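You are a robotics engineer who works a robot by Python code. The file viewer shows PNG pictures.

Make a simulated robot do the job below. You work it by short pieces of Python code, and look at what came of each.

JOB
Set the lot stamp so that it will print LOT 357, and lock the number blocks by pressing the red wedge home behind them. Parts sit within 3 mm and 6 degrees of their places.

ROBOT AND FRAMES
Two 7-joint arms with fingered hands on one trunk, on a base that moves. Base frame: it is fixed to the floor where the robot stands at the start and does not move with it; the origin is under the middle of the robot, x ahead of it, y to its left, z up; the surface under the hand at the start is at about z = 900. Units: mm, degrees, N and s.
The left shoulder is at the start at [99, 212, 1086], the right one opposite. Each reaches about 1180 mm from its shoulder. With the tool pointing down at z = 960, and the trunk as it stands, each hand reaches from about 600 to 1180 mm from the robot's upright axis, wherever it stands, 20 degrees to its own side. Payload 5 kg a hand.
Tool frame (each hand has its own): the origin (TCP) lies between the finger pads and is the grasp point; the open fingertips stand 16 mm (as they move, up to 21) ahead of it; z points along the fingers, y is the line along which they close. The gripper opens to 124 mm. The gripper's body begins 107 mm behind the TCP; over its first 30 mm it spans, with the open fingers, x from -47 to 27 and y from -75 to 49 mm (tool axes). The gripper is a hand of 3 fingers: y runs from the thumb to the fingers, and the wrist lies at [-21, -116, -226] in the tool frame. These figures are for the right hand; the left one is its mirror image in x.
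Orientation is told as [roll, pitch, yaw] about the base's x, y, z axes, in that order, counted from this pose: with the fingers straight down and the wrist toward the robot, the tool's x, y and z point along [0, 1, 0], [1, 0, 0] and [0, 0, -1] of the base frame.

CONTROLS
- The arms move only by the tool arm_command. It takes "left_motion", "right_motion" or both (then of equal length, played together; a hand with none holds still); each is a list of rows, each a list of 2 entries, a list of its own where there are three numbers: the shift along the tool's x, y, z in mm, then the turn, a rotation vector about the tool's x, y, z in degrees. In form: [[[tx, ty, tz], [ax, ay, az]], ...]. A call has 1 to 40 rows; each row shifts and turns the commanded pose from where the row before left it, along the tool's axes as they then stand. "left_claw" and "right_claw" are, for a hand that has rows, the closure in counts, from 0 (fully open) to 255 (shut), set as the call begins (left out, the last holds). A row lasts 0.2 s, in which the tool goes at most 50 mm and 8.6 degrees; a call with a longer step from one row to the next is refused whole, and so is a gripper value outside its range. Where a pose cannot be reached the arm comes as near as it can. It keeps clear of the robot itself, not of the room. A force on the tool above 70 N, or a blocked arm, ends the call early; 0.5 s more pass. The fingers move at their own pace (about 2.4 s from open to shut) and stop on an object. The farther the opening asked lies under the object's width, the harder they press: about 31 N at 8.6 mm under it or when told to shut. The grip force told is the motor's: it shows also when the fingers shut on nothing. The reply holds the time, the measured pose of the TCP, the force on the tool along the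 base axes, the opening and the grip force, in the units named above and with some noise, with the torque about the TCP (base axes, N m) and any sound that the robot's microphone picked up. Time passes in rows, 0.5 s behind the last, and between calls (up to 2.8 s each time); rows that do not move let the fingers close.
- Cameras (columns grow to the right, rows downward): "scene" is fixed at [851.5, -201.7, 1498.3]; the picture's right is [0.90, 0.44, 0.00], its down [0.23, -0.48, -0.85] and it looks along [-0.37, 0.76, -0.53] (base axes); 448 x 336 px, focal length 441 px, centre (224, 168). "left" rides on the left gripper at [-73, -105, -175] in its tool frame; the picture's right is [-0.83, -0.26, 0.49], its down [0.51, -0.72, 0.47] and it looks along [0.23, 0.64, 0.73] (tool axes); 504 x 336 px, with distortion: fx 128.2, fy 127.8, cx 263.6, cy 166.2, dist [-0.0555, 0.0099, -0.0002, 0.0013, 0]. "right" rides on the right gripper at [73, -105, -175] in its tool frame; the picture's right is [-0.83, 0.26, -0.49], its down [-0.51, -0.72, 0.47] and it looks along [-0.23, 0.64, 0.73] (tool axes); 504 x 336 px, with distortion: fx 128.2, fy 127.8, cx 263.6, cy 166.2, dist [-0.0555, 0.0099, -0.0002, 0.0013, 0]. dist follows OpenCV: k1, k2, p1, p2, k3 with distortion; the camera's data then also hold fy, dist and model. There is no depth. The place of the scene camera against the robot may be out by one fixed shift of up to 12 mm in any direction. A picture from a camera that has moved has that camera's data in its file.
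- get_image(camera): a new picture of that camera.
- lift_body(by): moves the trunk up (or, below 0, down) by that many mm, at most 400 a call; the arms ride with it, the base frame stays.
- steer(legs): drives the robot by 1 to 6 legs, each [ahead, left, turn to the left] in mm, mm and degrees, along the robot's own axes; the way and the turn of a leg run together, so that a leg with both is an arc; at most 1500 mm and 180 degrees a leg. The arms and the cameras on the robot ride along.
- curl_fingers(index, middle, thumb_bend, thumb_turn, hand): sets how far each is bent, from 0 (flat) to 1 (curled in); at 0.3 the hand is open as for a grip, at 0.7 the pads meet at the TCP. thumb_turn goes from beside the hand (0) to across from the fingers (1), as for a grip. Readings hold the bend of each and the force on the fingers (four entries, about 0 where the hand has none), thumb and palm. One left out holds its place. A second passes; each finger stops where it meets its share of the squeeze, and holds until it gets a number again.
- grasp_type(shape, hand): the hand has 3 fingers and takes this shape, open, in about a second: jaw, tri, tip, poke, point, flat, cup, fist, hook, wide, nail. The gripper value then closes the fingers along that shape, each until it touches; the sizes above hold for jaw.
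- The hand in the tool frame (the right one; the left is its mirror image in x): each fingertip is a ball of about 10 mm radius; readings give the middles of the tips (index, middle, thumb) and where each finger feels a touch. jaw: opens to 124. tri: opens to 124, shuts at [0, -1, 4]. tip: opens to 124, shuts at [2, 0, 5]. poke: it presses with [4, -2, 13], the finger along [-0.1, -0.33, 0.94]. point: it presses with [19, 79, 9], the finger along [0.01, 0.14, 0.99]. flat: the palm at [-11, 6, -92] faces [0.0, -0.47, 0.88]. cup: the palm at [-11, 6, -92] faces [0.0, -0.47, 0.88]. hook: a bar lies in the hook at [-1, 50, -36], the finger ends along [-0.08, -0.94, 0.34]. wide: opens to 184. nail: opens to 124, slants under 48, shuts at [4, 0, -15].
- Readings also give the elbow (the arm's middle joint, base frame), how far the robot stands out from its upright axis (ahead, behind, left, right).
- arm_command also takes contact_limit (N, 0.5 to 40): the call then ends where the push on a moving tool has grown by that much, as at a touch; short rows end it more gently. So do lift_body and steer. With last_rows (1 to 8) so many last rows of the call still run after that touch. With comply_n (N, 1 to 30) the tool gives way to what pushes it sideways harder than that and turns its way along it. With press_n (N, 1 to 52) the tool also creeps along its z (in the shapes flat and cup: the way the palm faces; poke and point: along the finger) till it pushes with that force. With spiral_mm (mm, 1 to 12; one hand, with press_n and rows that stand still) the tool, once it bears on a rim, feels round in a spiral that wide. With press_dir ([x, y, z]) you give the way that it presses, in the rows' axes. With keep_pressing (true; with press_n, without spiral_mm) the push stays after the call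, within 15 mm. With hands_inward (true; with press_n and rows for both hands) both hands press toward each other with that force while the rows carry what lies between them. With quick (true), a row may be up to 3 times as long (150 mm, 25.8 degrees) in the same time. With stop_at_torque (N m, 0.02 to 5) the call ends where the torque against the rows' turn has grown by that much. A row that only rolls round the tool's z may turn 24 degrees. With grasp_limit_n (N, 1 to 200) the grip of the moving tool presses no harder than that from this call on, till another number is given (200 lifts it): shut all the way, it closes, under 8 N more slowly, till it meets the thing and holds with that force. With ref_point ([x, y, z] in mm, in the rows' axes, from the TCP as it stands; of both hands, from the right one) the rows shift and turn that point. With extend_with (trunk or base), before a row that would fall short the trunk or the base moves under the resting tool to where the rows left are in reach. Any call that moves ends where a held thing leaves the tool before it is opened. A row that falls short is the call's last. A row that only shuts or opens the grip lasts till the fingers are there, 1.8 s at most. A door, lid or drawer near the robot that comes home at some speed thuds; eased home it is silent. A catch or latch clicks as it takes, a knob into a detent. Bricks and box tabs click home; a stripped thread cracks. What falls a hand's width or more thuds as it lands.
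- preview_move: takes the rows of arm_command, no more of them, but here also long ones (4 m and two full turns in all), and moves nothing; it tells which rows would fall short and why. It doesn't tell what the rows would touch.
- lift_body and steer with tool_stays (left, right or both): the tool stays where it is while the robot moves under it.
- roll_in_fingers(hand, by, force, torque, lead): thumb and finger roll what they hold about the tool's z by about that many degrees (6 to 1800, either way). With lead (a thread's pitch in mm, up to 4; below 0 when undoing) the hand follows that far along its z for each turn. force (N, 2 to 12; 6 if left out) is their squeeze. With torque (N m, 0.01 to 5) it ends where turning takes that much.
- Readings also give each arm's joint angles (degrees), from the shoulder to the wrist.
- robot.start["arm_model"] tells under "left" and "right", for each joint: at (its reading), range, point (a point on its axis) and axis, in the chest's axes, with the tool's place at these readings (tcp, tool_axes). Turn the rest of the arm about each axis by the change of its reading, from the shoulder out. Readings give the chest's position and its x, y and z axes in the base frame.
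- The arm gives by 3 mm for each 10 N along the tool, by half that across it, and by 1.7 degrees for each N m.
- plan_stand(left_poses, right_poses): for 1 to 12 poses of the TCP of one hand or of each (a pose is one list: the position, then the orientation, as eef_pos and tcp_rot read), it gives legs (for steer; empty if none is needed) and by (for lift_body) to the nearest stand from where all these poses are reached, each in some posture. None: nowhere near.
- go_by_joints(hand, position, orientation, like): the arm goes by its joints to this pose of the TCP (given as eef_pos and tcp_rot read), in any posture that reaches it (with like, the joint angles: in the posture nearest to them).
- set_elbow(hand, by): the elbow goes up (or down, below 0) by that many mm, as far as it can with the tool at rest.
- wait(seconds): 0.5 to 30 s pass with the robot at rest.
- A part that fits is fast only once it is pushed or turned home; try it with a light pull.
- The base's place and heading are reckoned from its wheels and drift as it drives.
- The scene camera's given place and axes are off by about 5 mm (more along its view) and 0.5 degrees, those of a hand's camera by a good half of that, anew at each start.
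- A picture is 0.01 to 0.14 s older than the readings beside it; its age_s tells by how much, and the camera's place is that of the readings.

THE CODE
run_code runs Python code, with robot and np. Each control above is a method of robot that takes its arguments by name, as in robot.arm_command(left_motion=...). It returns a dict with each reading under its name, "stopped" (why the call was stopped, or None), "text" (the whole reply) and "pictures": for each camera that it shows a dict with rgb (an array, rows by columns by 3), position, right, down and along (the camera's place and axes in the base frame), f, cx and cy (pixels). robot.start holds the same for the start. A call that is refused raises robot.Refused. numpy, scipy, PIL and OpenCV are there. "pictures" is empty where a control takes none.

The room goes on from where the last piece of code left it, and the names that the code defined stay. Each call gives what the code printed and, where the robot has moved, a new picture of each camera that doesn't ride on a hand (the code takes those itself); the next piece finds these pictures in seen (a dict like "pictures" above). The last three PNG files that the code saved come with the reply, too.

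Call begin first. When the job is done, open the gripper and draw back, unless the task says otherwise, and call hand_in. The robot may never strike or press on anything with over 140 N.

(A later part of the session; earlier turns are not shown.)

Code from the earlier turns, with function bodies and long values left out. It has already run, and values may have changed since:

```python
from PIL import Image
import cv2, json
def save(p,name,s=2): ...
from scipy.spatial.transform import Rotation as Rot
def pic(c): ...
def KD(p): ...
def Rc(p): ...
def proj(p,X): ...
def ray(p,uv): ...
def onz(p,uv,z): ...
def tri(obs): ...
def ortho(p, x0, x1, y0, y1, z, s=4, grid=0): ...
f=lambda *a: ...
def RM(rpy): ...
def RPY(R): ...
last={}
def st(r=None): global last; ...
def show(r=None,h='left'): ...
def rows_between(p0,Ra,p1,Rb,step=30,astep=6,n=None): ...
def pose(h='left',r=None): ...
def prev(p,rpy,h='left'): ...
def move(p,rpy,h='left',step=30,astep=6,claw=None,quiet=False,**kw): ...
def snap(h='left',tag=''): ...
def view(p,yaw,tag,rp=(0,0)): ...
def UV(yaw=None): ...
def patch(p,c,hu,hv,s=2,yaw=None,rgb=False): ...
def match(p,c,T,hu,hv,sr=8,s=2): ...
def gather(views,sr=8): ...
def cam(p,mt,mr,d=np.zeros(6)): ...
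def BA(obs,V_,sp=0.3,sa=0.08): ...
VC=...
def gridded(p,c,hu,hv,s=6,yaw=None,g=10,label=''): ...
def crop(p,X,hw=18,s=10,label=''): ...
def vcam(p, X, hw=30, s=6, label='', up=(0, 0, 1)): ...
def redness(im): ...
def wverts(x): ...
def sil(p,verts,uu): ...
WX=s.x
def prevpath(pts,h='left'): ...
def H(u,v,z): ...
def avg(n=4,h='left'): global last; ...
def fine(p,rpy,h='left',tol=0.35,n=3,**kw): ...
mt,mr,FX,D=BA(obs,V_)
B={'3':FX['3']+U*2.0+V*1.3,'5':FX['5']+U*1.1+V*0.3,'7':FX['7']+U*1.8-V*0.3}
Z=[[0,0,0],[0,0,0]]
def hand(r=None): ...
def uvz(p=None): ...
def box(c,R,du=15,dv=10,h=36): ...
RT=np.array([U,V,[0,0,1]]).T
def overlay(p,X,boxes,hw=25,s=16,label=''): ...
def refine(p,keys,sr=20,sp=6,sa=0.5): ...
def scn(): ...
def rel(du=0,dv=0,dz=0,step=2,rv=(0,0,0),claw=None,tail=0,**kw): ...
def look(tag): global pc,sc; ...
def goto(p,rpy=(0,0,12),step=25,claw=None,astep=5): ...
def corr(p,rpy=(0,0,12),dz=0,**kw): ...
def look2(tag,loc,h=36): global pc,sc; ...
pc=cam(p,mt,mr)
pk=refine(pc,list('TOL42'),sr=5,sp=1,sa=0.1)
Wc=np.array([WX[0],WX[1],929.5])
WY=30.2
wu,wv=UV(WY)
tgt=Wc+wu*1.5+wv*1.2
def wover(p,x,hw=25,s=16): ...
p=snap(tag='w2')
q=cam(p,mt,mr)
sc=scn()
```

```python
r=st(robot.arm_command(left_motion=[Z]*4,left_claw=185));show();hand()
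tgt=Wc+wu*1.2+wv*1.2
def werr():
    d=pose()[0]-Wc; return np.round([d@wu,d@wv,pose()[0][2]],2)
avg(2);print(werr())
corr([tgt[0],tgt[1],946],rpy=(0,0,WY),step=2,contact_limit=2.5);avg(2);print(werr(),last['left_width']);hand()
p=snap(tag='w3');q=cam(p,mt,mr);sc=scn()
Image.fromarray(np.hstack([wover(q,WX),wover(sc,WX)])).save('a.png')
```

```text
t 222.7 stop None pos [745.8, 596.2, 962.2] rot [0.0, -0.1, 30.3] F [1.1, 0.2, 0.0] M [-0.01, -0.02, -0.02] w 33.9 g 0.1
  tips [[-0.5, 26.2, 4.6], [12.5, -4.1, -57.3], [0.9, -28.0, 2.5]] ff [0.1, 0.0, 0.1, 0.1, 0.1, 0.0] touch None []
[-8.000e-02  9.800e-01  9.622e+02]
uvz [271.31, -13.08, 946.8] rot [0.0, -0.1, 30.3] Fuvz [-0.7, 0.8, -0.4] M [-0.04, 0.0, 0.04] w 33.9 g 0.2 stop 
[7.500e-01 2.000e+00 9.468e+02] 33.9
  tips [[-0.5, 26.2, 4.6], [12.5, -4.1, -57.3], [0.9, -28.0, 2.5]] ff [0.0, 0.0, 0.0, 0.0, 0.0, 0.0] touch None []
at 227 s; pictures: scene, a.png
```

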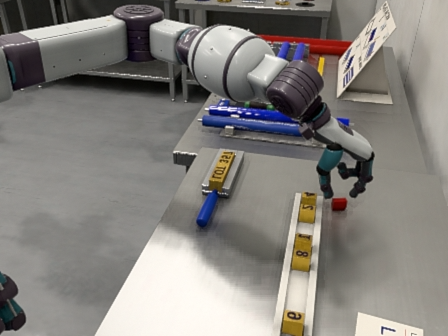

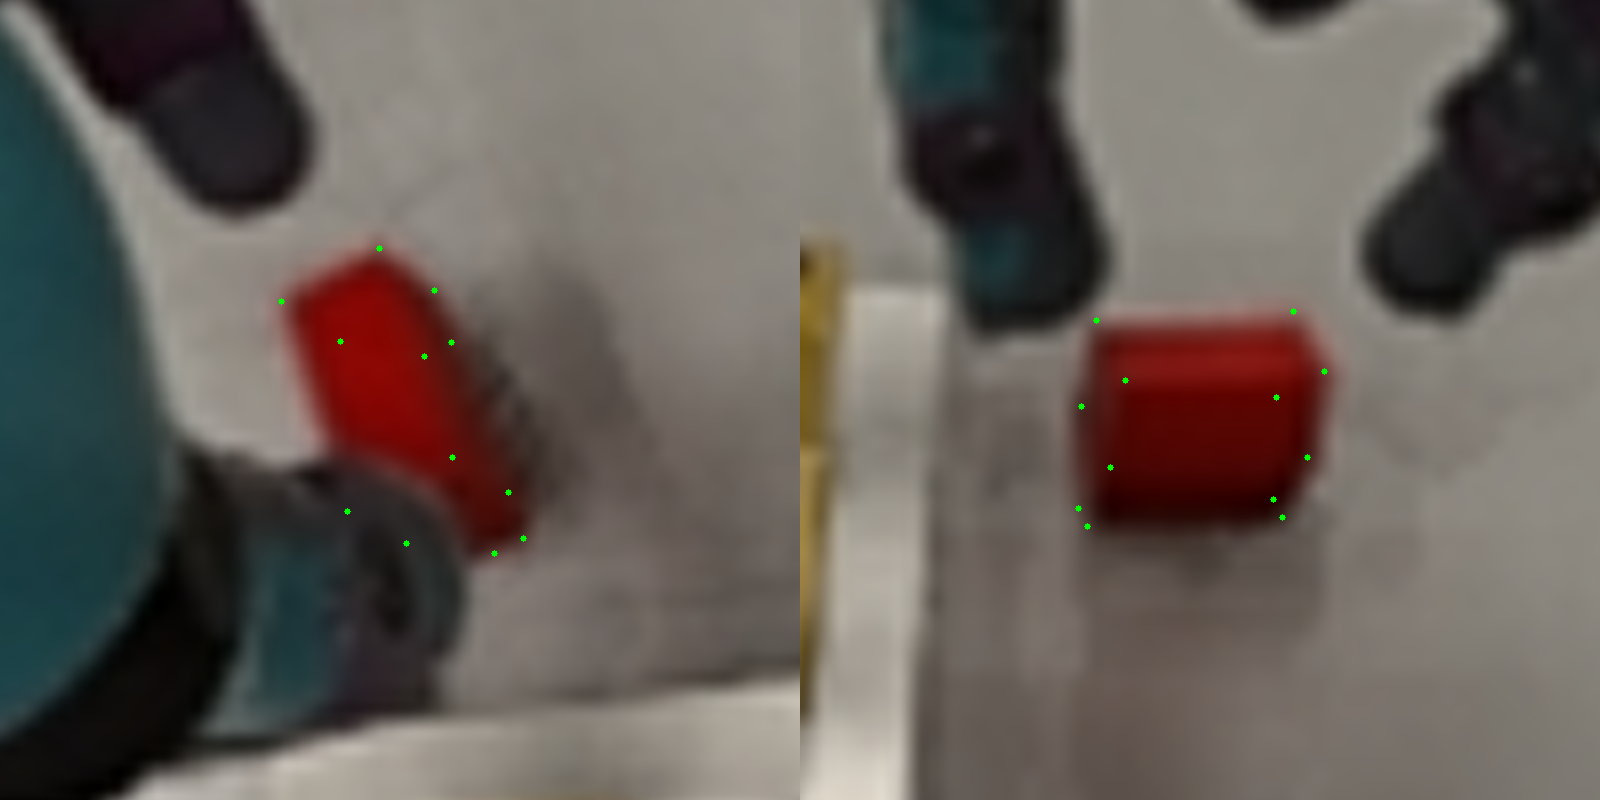

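```python
rel(du=0.2,dv=-0.6,dz=-17.3,step=1,contact_limit=2.5);avg(2);print(werr(),last['left_width']);hand()
p=snap(tag='w4');q=cam(p,mt,mr);sc=scn()
Image.fromarray(np.hstack([wover(q,WX),wover(sc,WX)])).save('a.png')
```

```text
uvz [271.31, -13.08, 928.6] rot [0.0, -0.1, 30.3] Fuvz [0.0, 0.2, 0.2] M [-0.01, -0.01, 0.02] w 33.9 g 0.1 stop 
[8.200e-01 1.840e+00 9.286e+02] 33.9
  tips [[-0.5, 26.2, 4.6], [12.5, -4.1, -57.3], [0.9, -28.0, 2.5]] ff [0.1, 0.0, 0.0, 0.0, 0.1, 0.0] touch None []
at 232 s; pictures: scene, a.png
```

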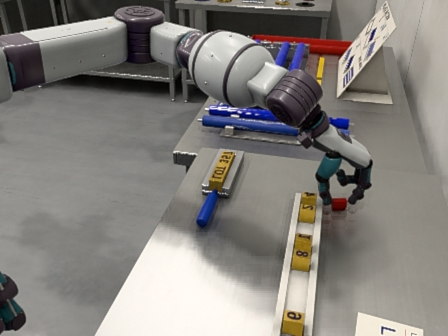

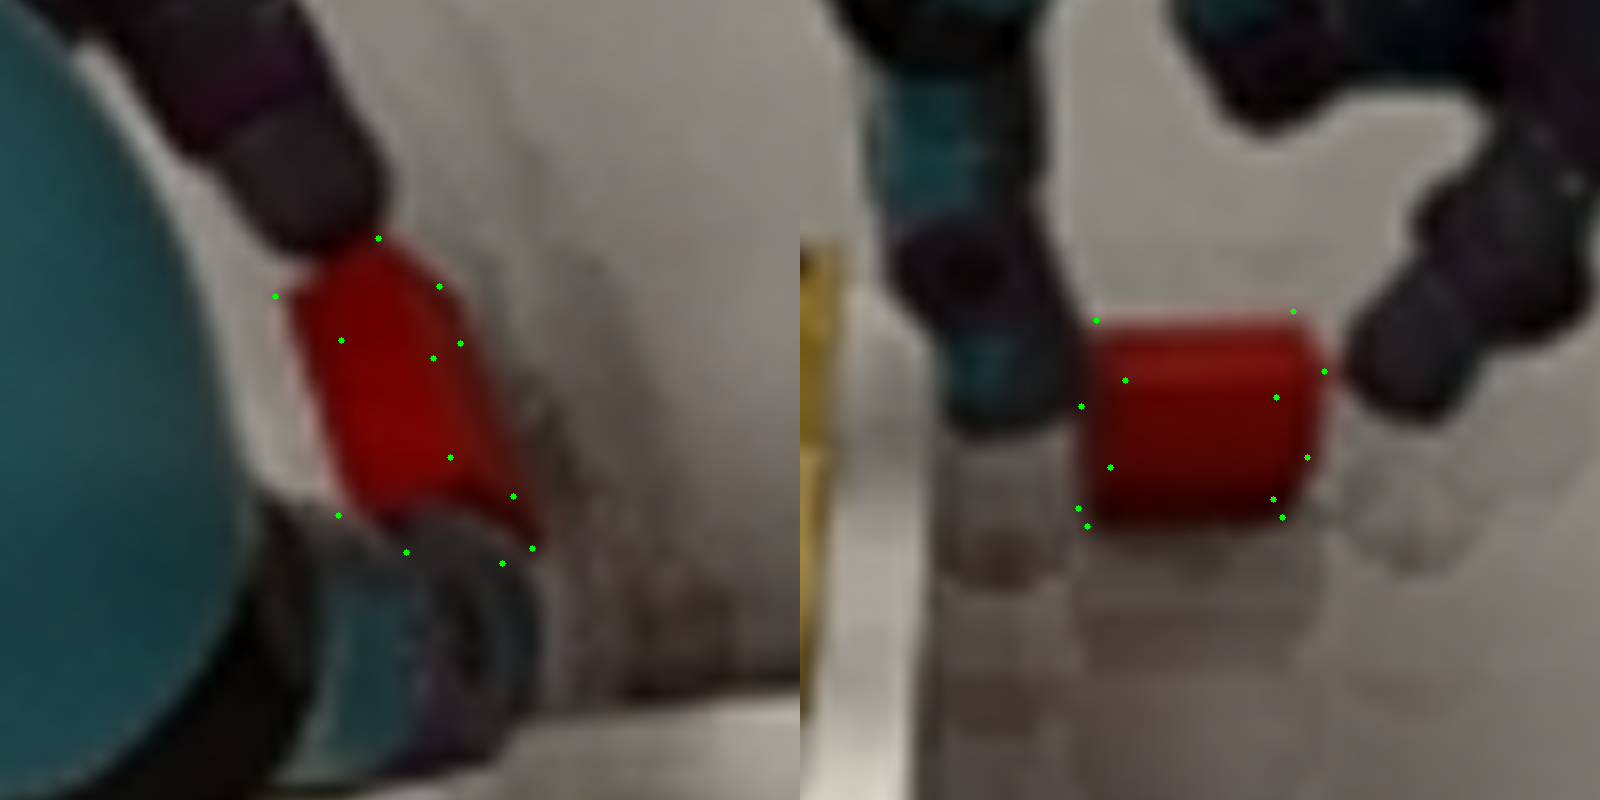

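```python
d=RT.T@(-1.0*wv-0.3*wu);rel(du=d[0],dv=d[1],step=0.5);avg(2);print(werr())
r=st(robot.arm_command(left_motion=[Z]*8,left_claw=255,grasp_limit_n=7));show();hand()
r=st(robot.arm_command(left_motion=[Z]*4,left_claw=255,grasp_limit_n=11));show();hand()
avg(2);WLOC=pose()[1].T@(Wc-pose()[0]);print(WLOC)
p=snap(tag='w5');q=cam(p,mt,mr);sc=scn()
Image.fromarray(np.hstack([wover(q,WX),wover(sc,WX)])).save('a.png')
```

```text
uvz [271.98, -14.76, 928.2] rot [0.0, -0.1, 30.3] Fuvz [0.6, -0.2, 0.3] M [0.05, -0.01, -0.03] w 33.9 g 0.2 stop 
[9.400e-01 1.500e-01 9.281e+02]
t 235.9 stop None pos [747.1, 596.0, 928.1] rot [0.0, -0.1, 30.3] F [-0.6, 0.3, 0.4] M [-0.01, 0.02, 0.02] w 27.5 g 6.7
  tips [[-2.4, 22.6, 5.1], [12.7, -2.8, -71.3], [0.6, -23.4, 2.7]] ff [6.3, 0.1, 0.0, 0.1, 6.3, 0.1] touch [[-1.9, 14.9, 5.3], None, [-0.4, -15.0, 2.5]] []
t 236.8 stop None pos [747.1, 596.0, 928.1] rot [0.0, -0.1, 30.3] F [0.3, -0.7, -0.4] M [-0.03, 0.01, -0.01] w 26.5 g 11.2
  tips [[-2.4, 22.6, 5.1], [12.7, -2.8, -71.3], [0.6, -23.4, 2.7]] ff [9.3, 0.0, 0.0, 0.0, 9.3, 0.1] touch [[-2.2, 13.9, 6.0], None, [-1.1, -14.6, 2.9]] []
[-0.14873909 -0.93962881 -1.4016421 ]
at 238 s; pictures: scene, a.png
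```

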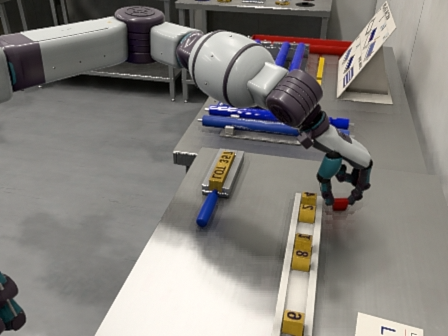

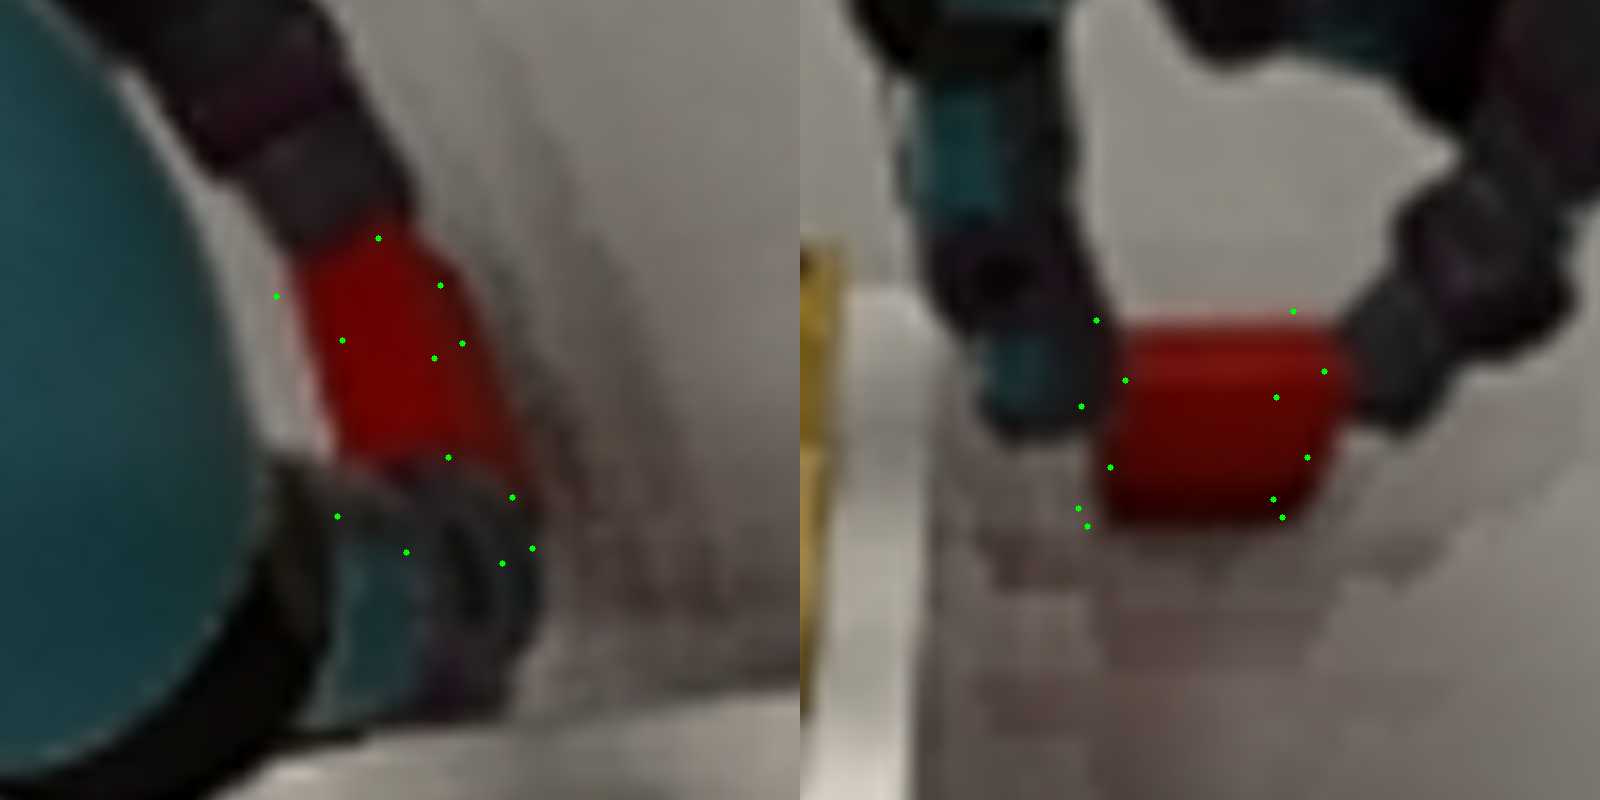

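```python
rel(dz=16,step=3);rel(dz=60,step=8);hand()
goto(H(0.2,111,1005),step=20)
corr(H(0.2,111,982),step=5);avg(2);print(uvz(),last['left_tcp_rot']);hand()
p=snap(tag='w6');q=cam(p,mt,mr);q=refine(q,list('TOL42'),sr=5,sp=1,sa=0.1);sc=scn()
tp,Rt=pose()
x=WX.copy();
def wv3(c,R,ln=28,wt=14,h=29.5,hs=14,wb=5):
    return np.array([np.array(c)+R@np.array([s*ln/2,a,-z]) for s in(-1,1) for a,z in[(wt/2,0),(wt/2,hs),(wb/2,h),(-wb/2,h),(-wt/2,hs),(-wt/2,0)]])
def wov(p,vs,c,hw=25,s=16):
    im=crop(p,c,hw,s);u=proj(p,c)[0];qq=((proj(p,vs)-u+hw)*s).round().astype(int)
    for i in range(6):
        for a,b_ in [(i,(i+1)%6),(6+i,6+(i+1)%6),(i,i+6)]: cv2.line(im,tuple(qq[a].tolist()),tuple(qq[b_].tolist()),(0,255,255),1,cv2.LINE_AA)
    return im
c0=tp+Rt@np.array([-1,-0.2,-1.4])
Image.fromarray(np.hstack([wov(q,wv3(c0,RT),c0),wov(sc,wv3(c0,RT),c0-[0,0,20])])).save('a.png')
```

```text
uvz [271.77, -14.3, 945.3] rot [0.0, -0.1, 30.4] Fuvz [-0.0, 0.9, 0.2] M [0.02, 0.01, 0.02] w 26.5 g 11.2 stop 
uvz [270.25, -14.7, 1005.4] rot [0.0, -0.1, 30.4] Fuvz [0.1, -0.4, -0.1] M [0.03, 0.0, -0.01] w 26.5 g 10.3 stop 
  tips [[-2.4, 22.6, 5.1], [11.8, -2.8, -71.6], [0.6, -23.4, 2.7]] ff [9.3, 0.1, 0.0, 0.1, 9.3, 0.0] touch [[-3.0, 15.1, 5.0], None, [-1.5, -14.5, 3.7]] []
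goto err [2.01 0.64 1.55] [-0.25 -0.05 11.9 ] None elbow [-104.6, 655.1, 1203.1]
uvz [-0.54, 110.95, 981.7] rot [0.2, 0.1, 11.8] Fuvz [-0.5, -0.2, -0.4] M [0.0, 0.02, 0.0] w 26.5 g 10.9 stop 
[-6.9000e-01  1.1098e+02  9.8185e+02] [ 0.2  0.1 11.8]
  tips [[-2.4, 22.6, 5.1], [11.8, -2.8, -71.6], [0.6, -23.4, 2.7]] ff [9.4, 0.0, 0.1, 0.0, 9.3, 0.0] touch [[-2.5, 15.5, 4.8], None, [-0.3, -14.5, 2.9]] []
['T', 'O', 'L', '4', '2'] [-0.01  0.7  -0.57  0.02  0.04  0.08] [ 0.01 -0.05  0.03 -0.01  0.01 -0.    0.    0.13 -0.16  0.06]
at 249 s; pictures: scene, a.png
```

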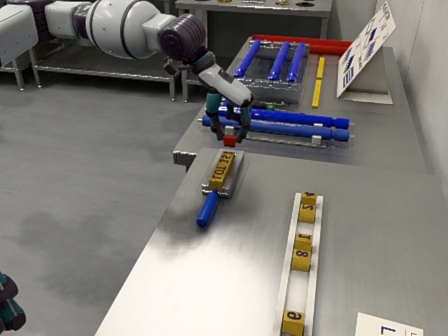

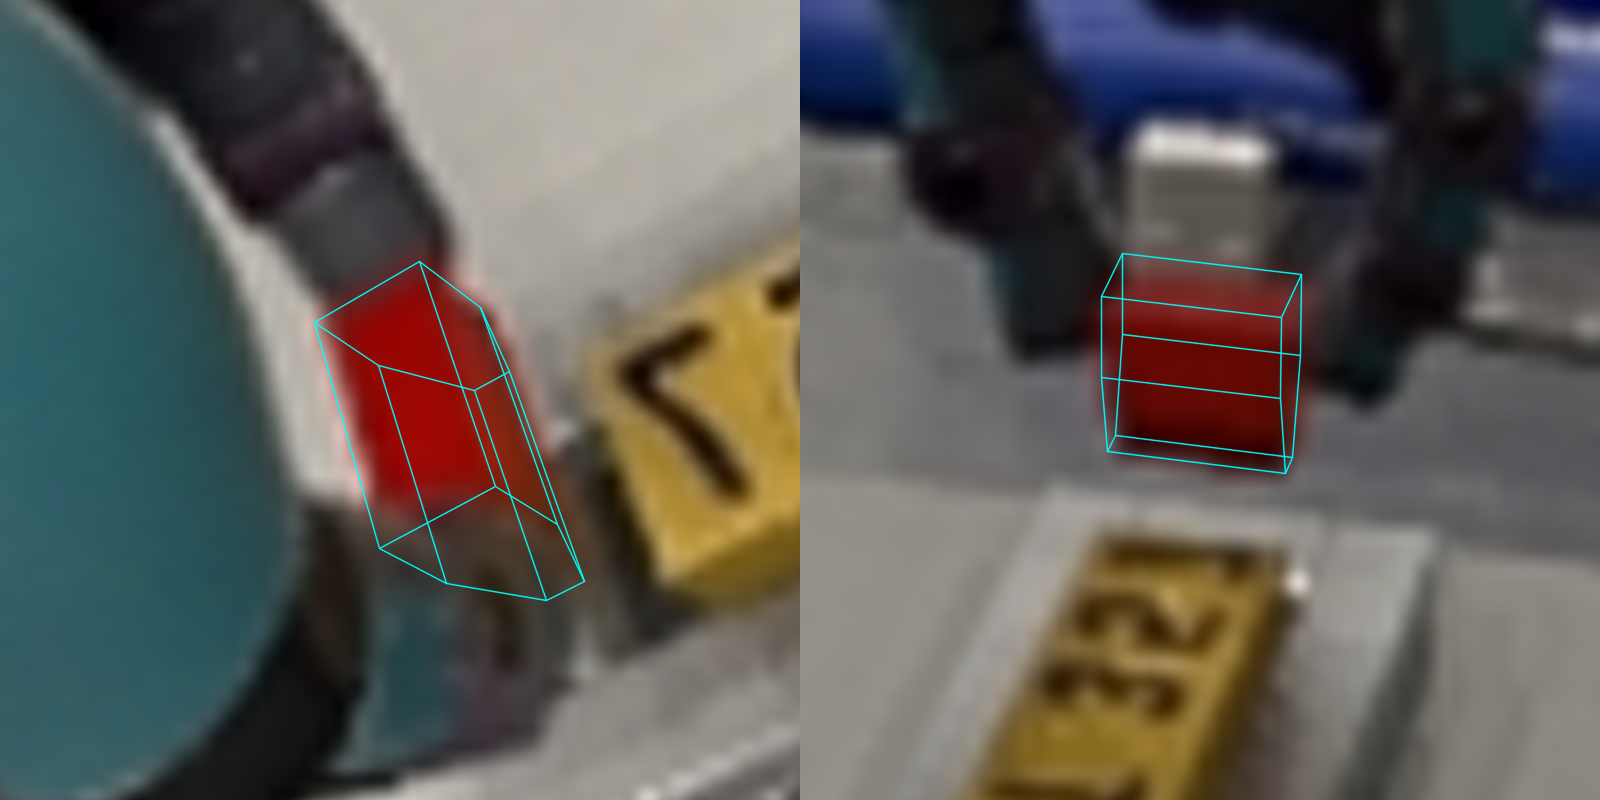

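```python
r=rel(du=0.4,dv=-0.8,dz=-19,step=1.5,contact_limit=3);hand()
avg(2);print(uvz())
p=snap(tag='w7');q=cam(p,mt,mr);q=refine(q,list('TOL42'),sr=5,sp=1,sa=0.1);sc=scn()
tp,Rt=pose();c0=tp+Rt@np.array([-1,-0.2,-1.4])
Image.fromarray(np.hstack([wov(q,wv3(c0,RT),c0),wov(sc,wv3(c0,RT),c0-[0,0,20])])).save('a.png')
```

```text
uvz [-0.18, 110.26, 962.8] rot [0.2, 0.1, 11.8] Fuvz [0.4, -0.3, -0.1] M [-0.02, -0.02, 0.01] w 26.5 g 11.0 stop 
  tips [[-2.4, 22.6, 5.1], [11.8, -2.8, -71.6], [0.6, -23.4, 2.7]] ff [9.3, 0.0, 0.0, 0.0, 9.2, 0.0] touch [[-1.9, 14.8, 4.7], None, [-1.4, -14.8, 2.7]] []
[-2.8000e-01  1.1028e+02  9.6280e+02]
['T', 'O', 'L', '4', '2'] [-0.02  0.72 -0.8   0.02  0.05  0.09] [ 0.04 -0.01  0.02  0.   -0.01 -0.06  0.05  0.2  -0.21  0.03]
at 253 s; pictures: scene, a.png
```

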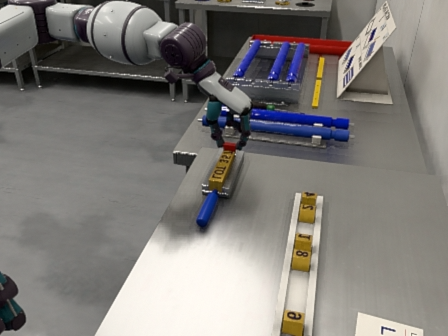

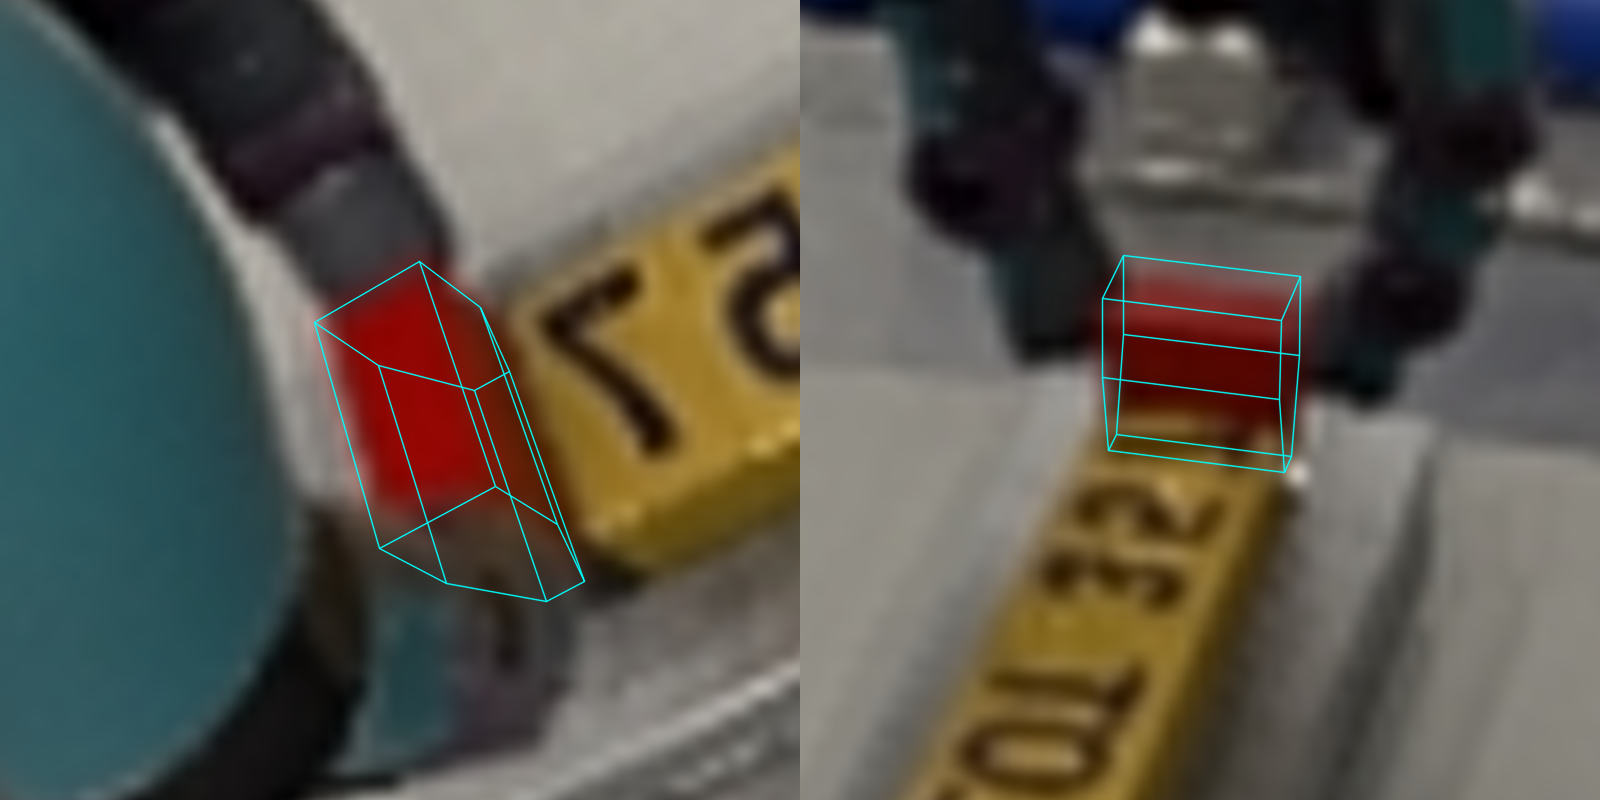

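```python
r=rel(dz=-17,step=0.7,contact_limit=4);hand()
avg(2);print(uvz(),RT.T@last['left_wrist_force'])
p=snap(tag='w8');q=cam(p,mt,mr);q=refine(q,list('TOL42'),sr=5,sp=1,sa=0.1);sc=scn()
tp,Rt=pose();c0=tp+Rt@np.array([-1,-0.2,-1.4])
Image.fromarray(np.hstack([wov(q,wv3(c0,RT),c0),wov(sc,wv3(c0,RT),c0-[0,0,20])])).save('a.png')
```

```text
uvz [-0.4, 111.12, 944.8] rot [0.2, 0.1, 11.8] Fuvz [0.1, 0.9, 1.5] M [-0.03, -0.03, 0.02] w 26.5 g 10.9 stop 
  tips [[-2.4, 22.6, 5.1], [11.8, -2.8, -71.6], [-1.2, -22.9, 3.4]] ff [10.6, 0.1, 0.1, 0.0, 9.4, 0.1] touch [[-1.5, 17.3, 6.1], None, [-1.1, -14.2, 3.0]] []
[-4.0000e-01  1.1112e+02  9.4480e+02] [0.40779571 0.47560767 1.8       ]
['T', 'O', 'L', '4'] [ 0.28 -0.31 -0.1  -0.01  0.01  0.01] [ 0.01 -0.    0.02 -0.04 -0.   -0.04 -0.    0.09]
at 259 s; pictures: scene, a.png
```

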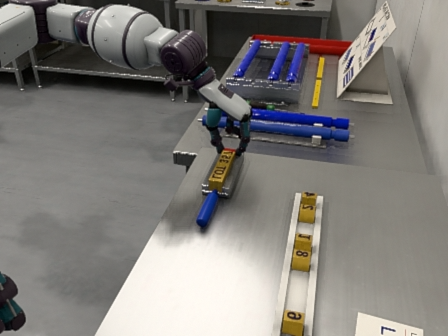

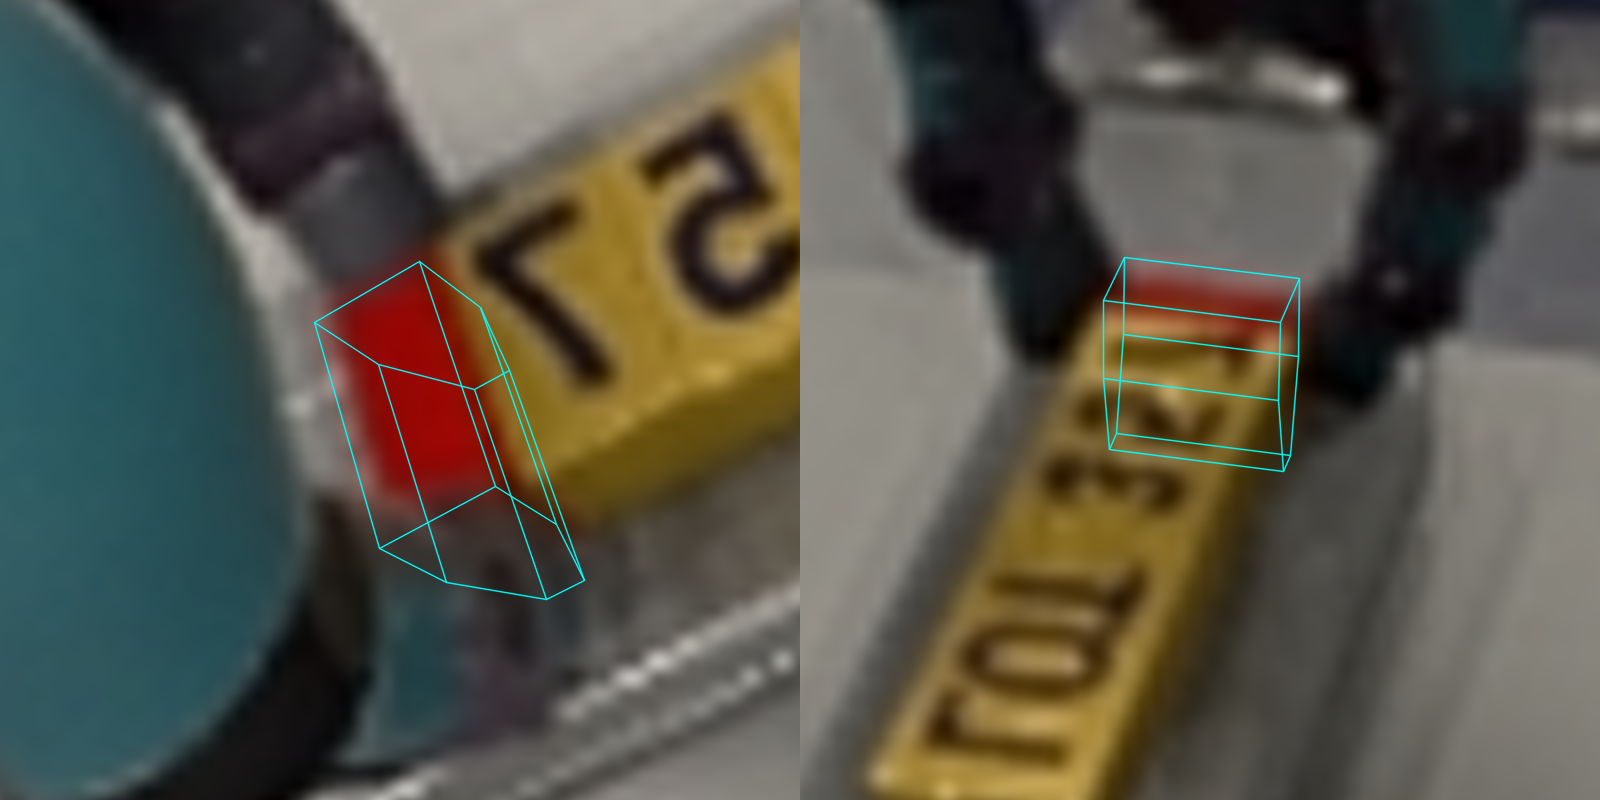

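```python
r=rel(dz=0.7,step=0.5)
r=st(robot.arm_command(left_motion=[Z]*4,left_claw=160));print(r['text'])
r=rel(dz=55,step=6);avg(2)
def survey(tag):
    out=[]
    for i,(u_,v_) in enumerate([(108,185),(10,150)]):
        goto(H(u_,v_,1000))
        p=snap(tag=tag+str(i));out.append(refine(cam(p,mt,mr),list('TOL42'),sr=5,sp=1,sa=0.1))
    return out
k2=survey('k2');sc=scn()
Image.fromarray(gridded(k2[0],H(0,100,940),30,50,10)).save('b.png')
c0=H(0,109.2,940)
Image.fromarray(np.hstack([wov(k2[1],wv3(c0,RT),c0),wov(sc,wv3(c0,RT),c0)])).save('a.png')
```

```text
uvz [-0.4, 111.12, 944.9] rot [0.2, 0.1, 11.8] Fuvz [0.2, 0.5, 0.9] M [-0.01, 0.01, -0.01] w 26.5 g 10.8 stop 
time_s: 261.9
left_eef_pos: [454.5, 662.5, 944.8]
left_tcp_rot: [0.2, 0.1, 11.8]
left_wrist_force: [-0.2, -0.6, -0.4]
left_mean force: [-0.06, 0.0, 0.35]
left_moment: [-0.04, 0.02, -0.02]
left_width: 46.5
left_grasp_force: 0.1
left_shape: tip
left_bend: [0.54, 0.93, 0.55, 1.0]
left_finger forces: [0.1, 0.0, 0.1, 0.0, 0.1, 0.0]
left_fingertips: [[-0.5, 32.9, 5.3], [11.6, -4.1, -57.4], [-0.8, -33.9, 3.7]]
left_joint angles: [118.8, 116.7, -93.6, 120.9, 75.4, -50.8, 21.0]
left_elbow: [-103.3, 654.5, 1204.0]
right_eef_pos: [560.1, -89.0, 1243.4]
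right_tcp_rot: [-0.1, -0.1, -0.1]
right_wrist_force: [0.8, -0.2, 0.0]
right_mean force: [-0.05, -0.01, -0.14]
right_moment: [0.02, -0.01, -0.02]
right_width: 123.8
right_grasp_force: 0.0
right_shape: jaw
right_bend: [0.3, 0.3, 0.3, 0.97]
right_finger forces: [0.0, 0.1, 0.0, 0.0, 0.0, 0.0]
right_fingertips: [[8.9, 71.5, 4.3], [-16.0, 72.0, 5.1], [-0.2, -72.2, 1.8]]
right_joint angles: [141.4, 46.4, -73.6, 128.9, 84.8, -100.6, 80.5]
right_elbow: [406.3, -533.8, 1341.7]
left joints allow a turn about the tool's z of: [150.0, -110.0]
trunk travel left (down, up): [-395.0, 168.0]
robot x, y, heading: [0.9, 1.1, 0.1]
stands out: [655.0, 272.0, 764.0, 619.0]
chest position: [61.6, -0.3, 1213.8]
chest axes: [[0.8674, 0.0, -0.4977], [0.0, 1.0, 0.0], [0.4977, 0.0, 0.8674]]
uvz [-0.67, 109.85, 999.5] rot [0.2, 0.1, 11.8] Fuvz [-1.1, -0.2, 0.7] M [-0.04, 0.03, 0.01] w 46.6 g 0.1 stop 
goto err [ 0.56  0.85 -0.45] [ 0.   0.  12.1] None elbow [-10.2, 683.1, 1202.2]
['T', 'O', 'L', '4', '2'] [ 0.12  0.11 -0.49  0.01  0.03  0.02] [-0.01 -0.05 -0.04 -0.02  0.06  0.    0.01  0.2  -0.03 -0.02]
goto err [-0.15 -0.98  0.6 ] [ 0.1  0.1 12. ] None elbow [-101.6, 657.4, 1204.0]
['T', 'O', 'L', '4', '2'] [-0.02  0.44  0.27  0.01 -0.01  0.08] [ 0.01 -0.02  0.03  0.02  0.05  0.   -0.07  0.07 -0.2  -0.07]
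at 273 s; pictures: scene, b.png, a.png
```

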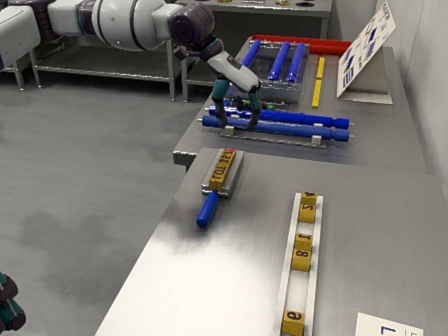

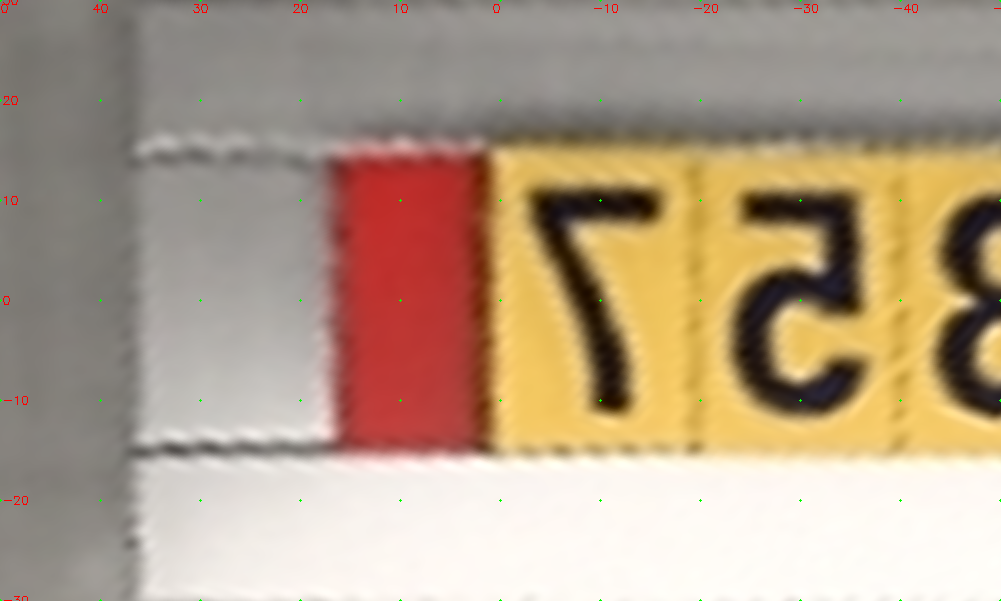

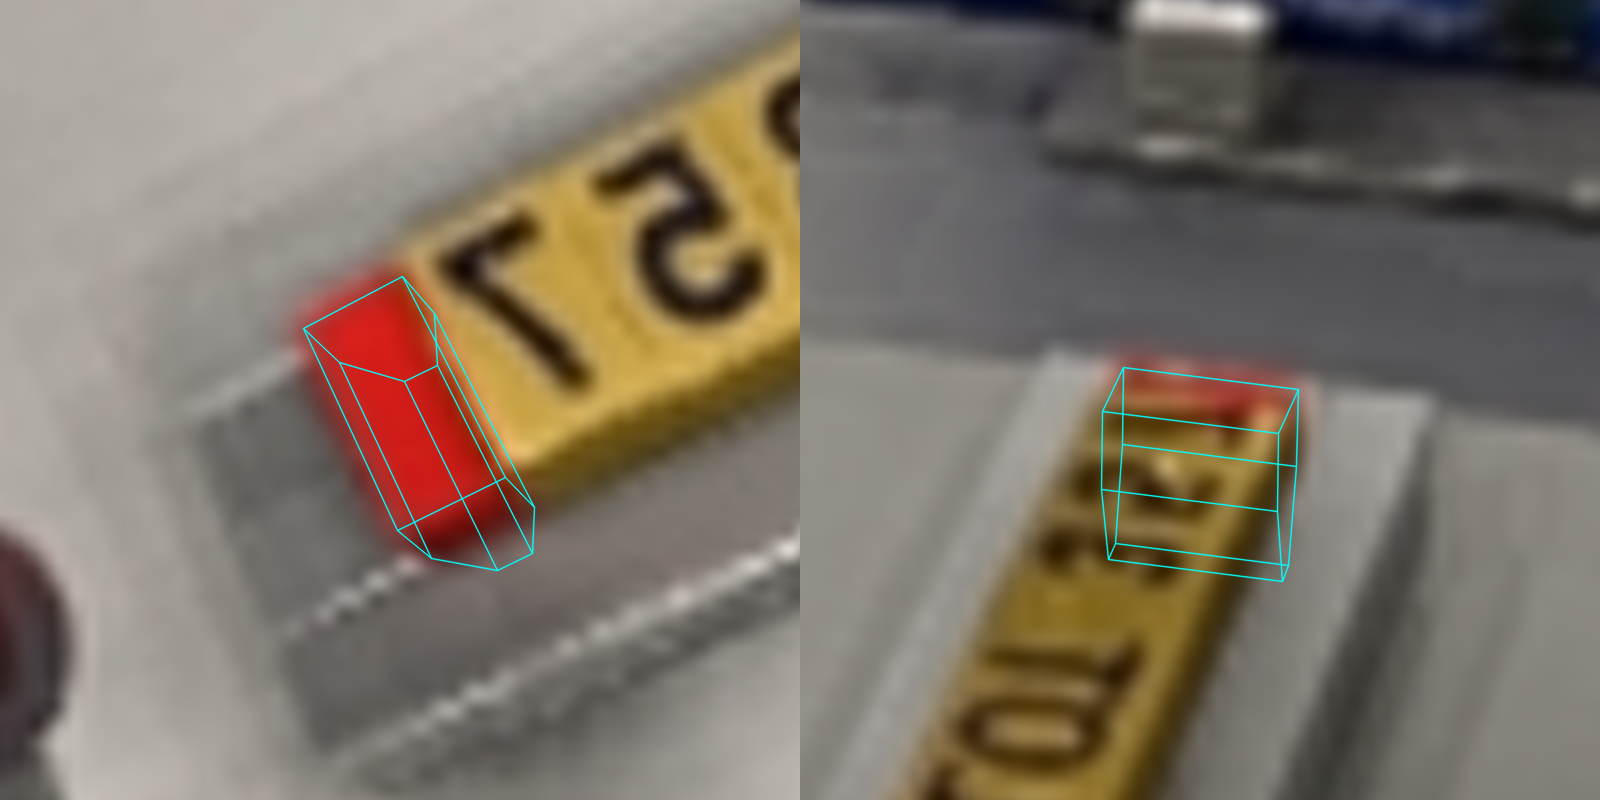

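```python
r=st(robot.grasp_type(shape='poke',hand='left'));print(r['text'])
goto(H(2,116,985),step=10);hand()
p=snap(tag='pk0');q=refine(cam(p,mt,mr),list('TOL42'),sr=5,sp=1,sa=0.1);sc=scn()
tp,Rt=pose()
def mark(im,p,c,X,hw,s,col=(0,255,0)):
    u=proj(p,c)[0]
    for w in proj(p,X): cv2.circle(im,tuple(((w-u+hw)*s).round().astype(int).tolist()),3,col,-1)
    return im
tips=np.array([tp+Rt@np.array(t) for t in list(last['left_fingertips'])+[[-4,-2,13]]]);print([uvz(t).tolist() for t in tips])
c0=H(0,109.2,942);c1=H(0,110,965)
Image.fromarray(np.hstack([mark(wov(q,wv3(c0,RT),c1,40,10),q,c1,tips,40,10),mark(wov(sc,wv3(c0,RT),c1,40,10),sc,c1,tips,40,10)])).save('a.png')
```

```text
time_s: 274.5
left_eef_pos: [456.2, 702.2, 1000.5]
left_tcp_rot: [0.1, 0.1, 12.0]
left_wrist_force: [-0.2, 0.0, 0.0]
left_moment: [0.03, 0.02, 0.01]
left_width: 0.0
left_grasp_force: 0.1
left_shape: poke
left_bend: [0.69, 0.9, 1.0, 0.9]
left_finger forces: [0.1, 0.0, 0.0, 0.0, 0.0, 0.1]
left_fingertips: [[-3.3, 4.8, 4.5], [12.9, -3.8, -51.9], [-15.6, -2.6, -42.7]]
left_joint angles: [118.8, 116.5, -85.3, 115.5, 84.0, -56.7, 13.4]
left_elbow: [-101.6, 657.4, 1204.0]
right_eef_pos: [560.0, -89.0, 1243.4]
right_tcp_rot: [-0.1, -0.1, -0.1]
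right_wrist_force: [0.2, -0.4, -0.1]
right_moment: [0.0, 0.0, 0.01]
right_width: 123.8
right_grasp_force: 0.1
right_shape: jaw
right_bend: [0.3, 0.3, 0.3, 0.97]
right_finger forces: [0.0, 0.0, 0.0, 0.0, 0.0, 0.0]
right_fingertips: [[8.9, 71.5, 4.3], [-16.0, 72.0, 5.1], [-0.2, -72.2, 1.8]]
right_joint angles: [142.3, 46.2, -73.2, 128.5, 85.5, -100.9, 80.3]
right_elbow: [407.4, -530.1, 1338.6]
trunk travel left (down, up): [-390.0, 173.0]
robot x, y, heading: [0.9, 1.1, 0.1]
stands out: [655.0, 274.0, 779.0, 618.0]
chest position: [62.4, -0.4, 1205.6]
chest axes: [[0.8634, 0.0, -0.5045], [0.0, 1.0, 0.0], [0.5045, 0.0, 0.8634]]
goto err [ 0.39 -0.61  0.  ] [ 0.1  0.1 12. ] None elbow [-104.2, 652.4, 1209.5]
  tips [[-5.3, 1.0, 4.1], [13.5, -4.5, -57.9], [-9.5, -4.7, -49.6]] ff [0.1, 0.0, 0.1, 0.0, 0.0, 0.0] touch None []
['T', 'O', 'L', '4', '2'] [ 0.14  0.62  0.04  0.02 -0.01  0.07] [ 0.02  0.01  0.06  0.02 -0.02 -0.05 -0.02  0.05 -0.17  0.  ]
[[3.39, 110.09, 980.89], [-2.01, 128.78, 1042.93], [-2.22, 105.8, 1034.59], [0.37, 111.41, 972.0]]
at 278 s; pictures: scene, a.png
```

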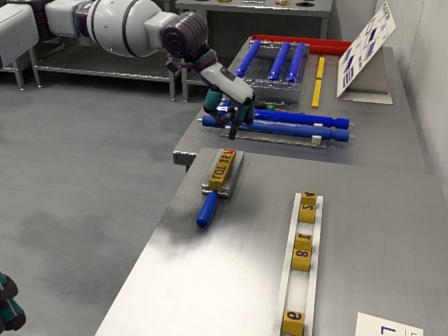

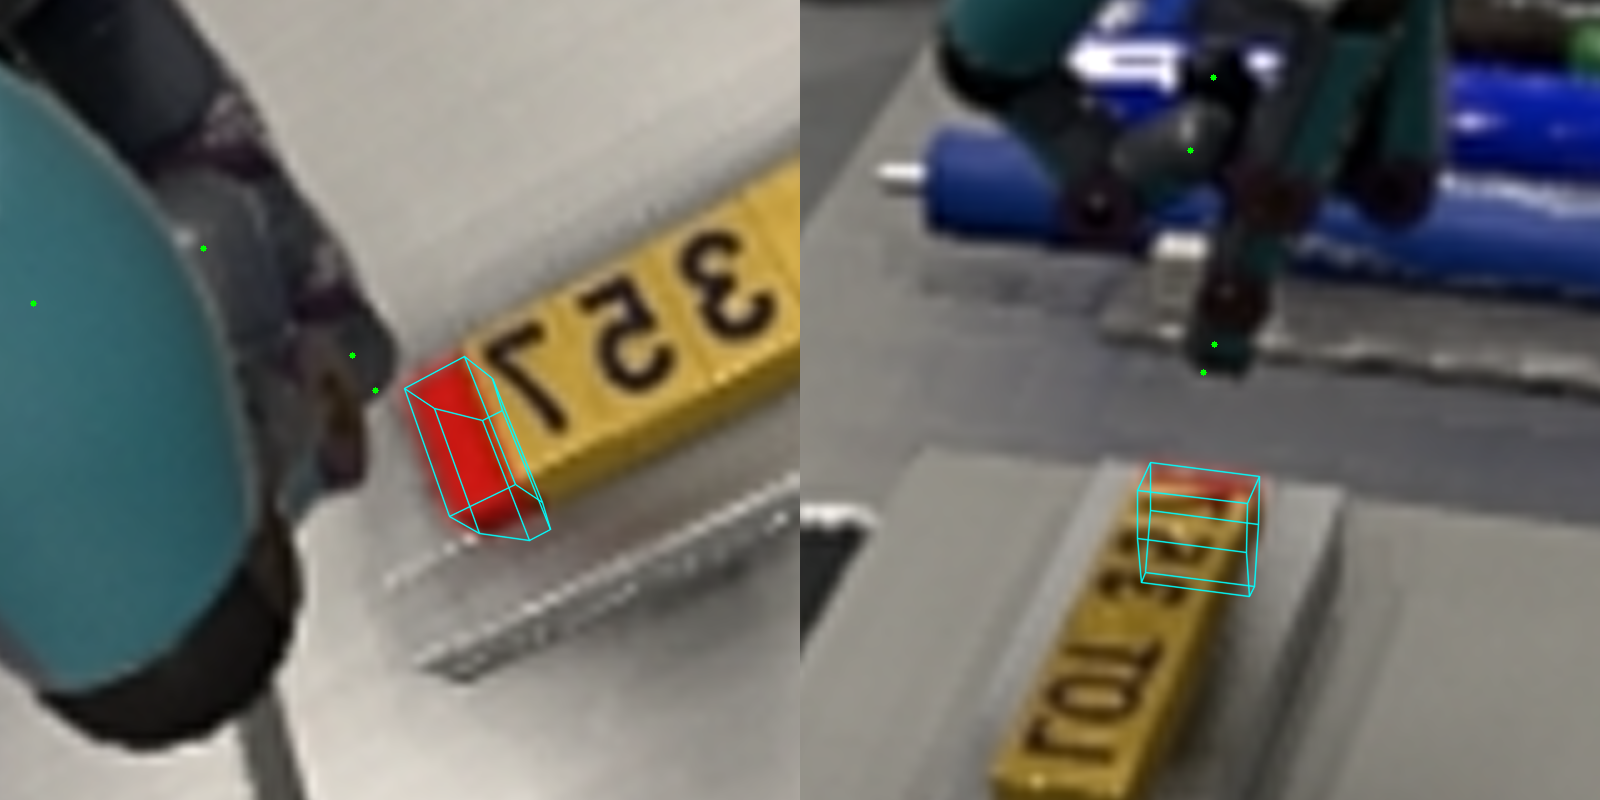

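```python
fd=np.array([0.1,-0.33,0.94]);fd/=np.linalg.norm(fd)
Ra=RM([0,0,12]);a=Ra@fd;ax=np.cross(a,[0,0,-1]);Rp=Rot.from_rotvec(ax/np.linalg.norm(ax)*np.arcsin(np.linalg.norm(ax))).as_matrix()@Ra
PR=RPY(Rp);print(PR)
PP=np.array([-4.3,-2,13.])
def ptip(): 
    tp,Rt=pose();return tp+Rt@PP
print(prev(H(0,112,965)-Rp@PP,PR))
goto(H(0,112,968)-Rp@PP,rpy=PR,step=8,astep=3);hand()
corr(H(0,112,952)-Rp@PP,rpy=PR,step=2,contact_limit=3);avg(2);print(uvz(ptip()))
def plook(tag,zw=942):
    global q,sc
    p=snap(tag=tag);q=cam(p,mt,mr);sc=scn();tp,Rt=pose()
    tips=np.array([tp+Rt@np.array(t) for t in [last['left_fingertips'][0],PP]]);print([uvz(t).tolist() for t in tips])
    c0=H(0,109.2,zw);c1=H(0,110,948)
    Image.fromarray(np.hstack([mark(wov(q,wv3(c0,RT),c1,25,16),q,c1,tips,25,16),mark(wov(sc,wv3(c0,RT),c1,25,16),sc,c1,tips,25,16)])).save('a.png')
plook('pk1')
```

```text
[ -6.07245641 -19.24378718  13.03040299]
every row is in reach
left fingertips at the last pose, as now bent (base frame): [[455.0, 664.0, 974.0], [425.0, 682.0, 1028.0], [431.0, 660.0, 1022.0]]
goto err [ 0.46  1.08 -0.18] [ -6.5  -19.35  13.3 ] None elbow [-178.8, 616.8, 1171.1]
  tips [[-5.3, 1.0, 4.1], [13.5, -4.5, -57.9], [-8.7, -5.7, -50.5]] ff [0.0, 0.0, 0.0, 0.1, 0.0, 0.0] touch None []
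uvz [-3.31, 117.16, 965.2] rot [-6.0, -19.2, 13.0] Fuvz [0.8, -0.6, 0.1] M [0.01, 0.0, -0.04] w 0.0 g 0.0 stop 
[-9.1000e-01  1.1149e+02  9.5306e+02]
[[-1.02, 111.43, 962.5], [-0.91, 111.49, 953.06]]
at 285 s; pictures: scene, a.png
```

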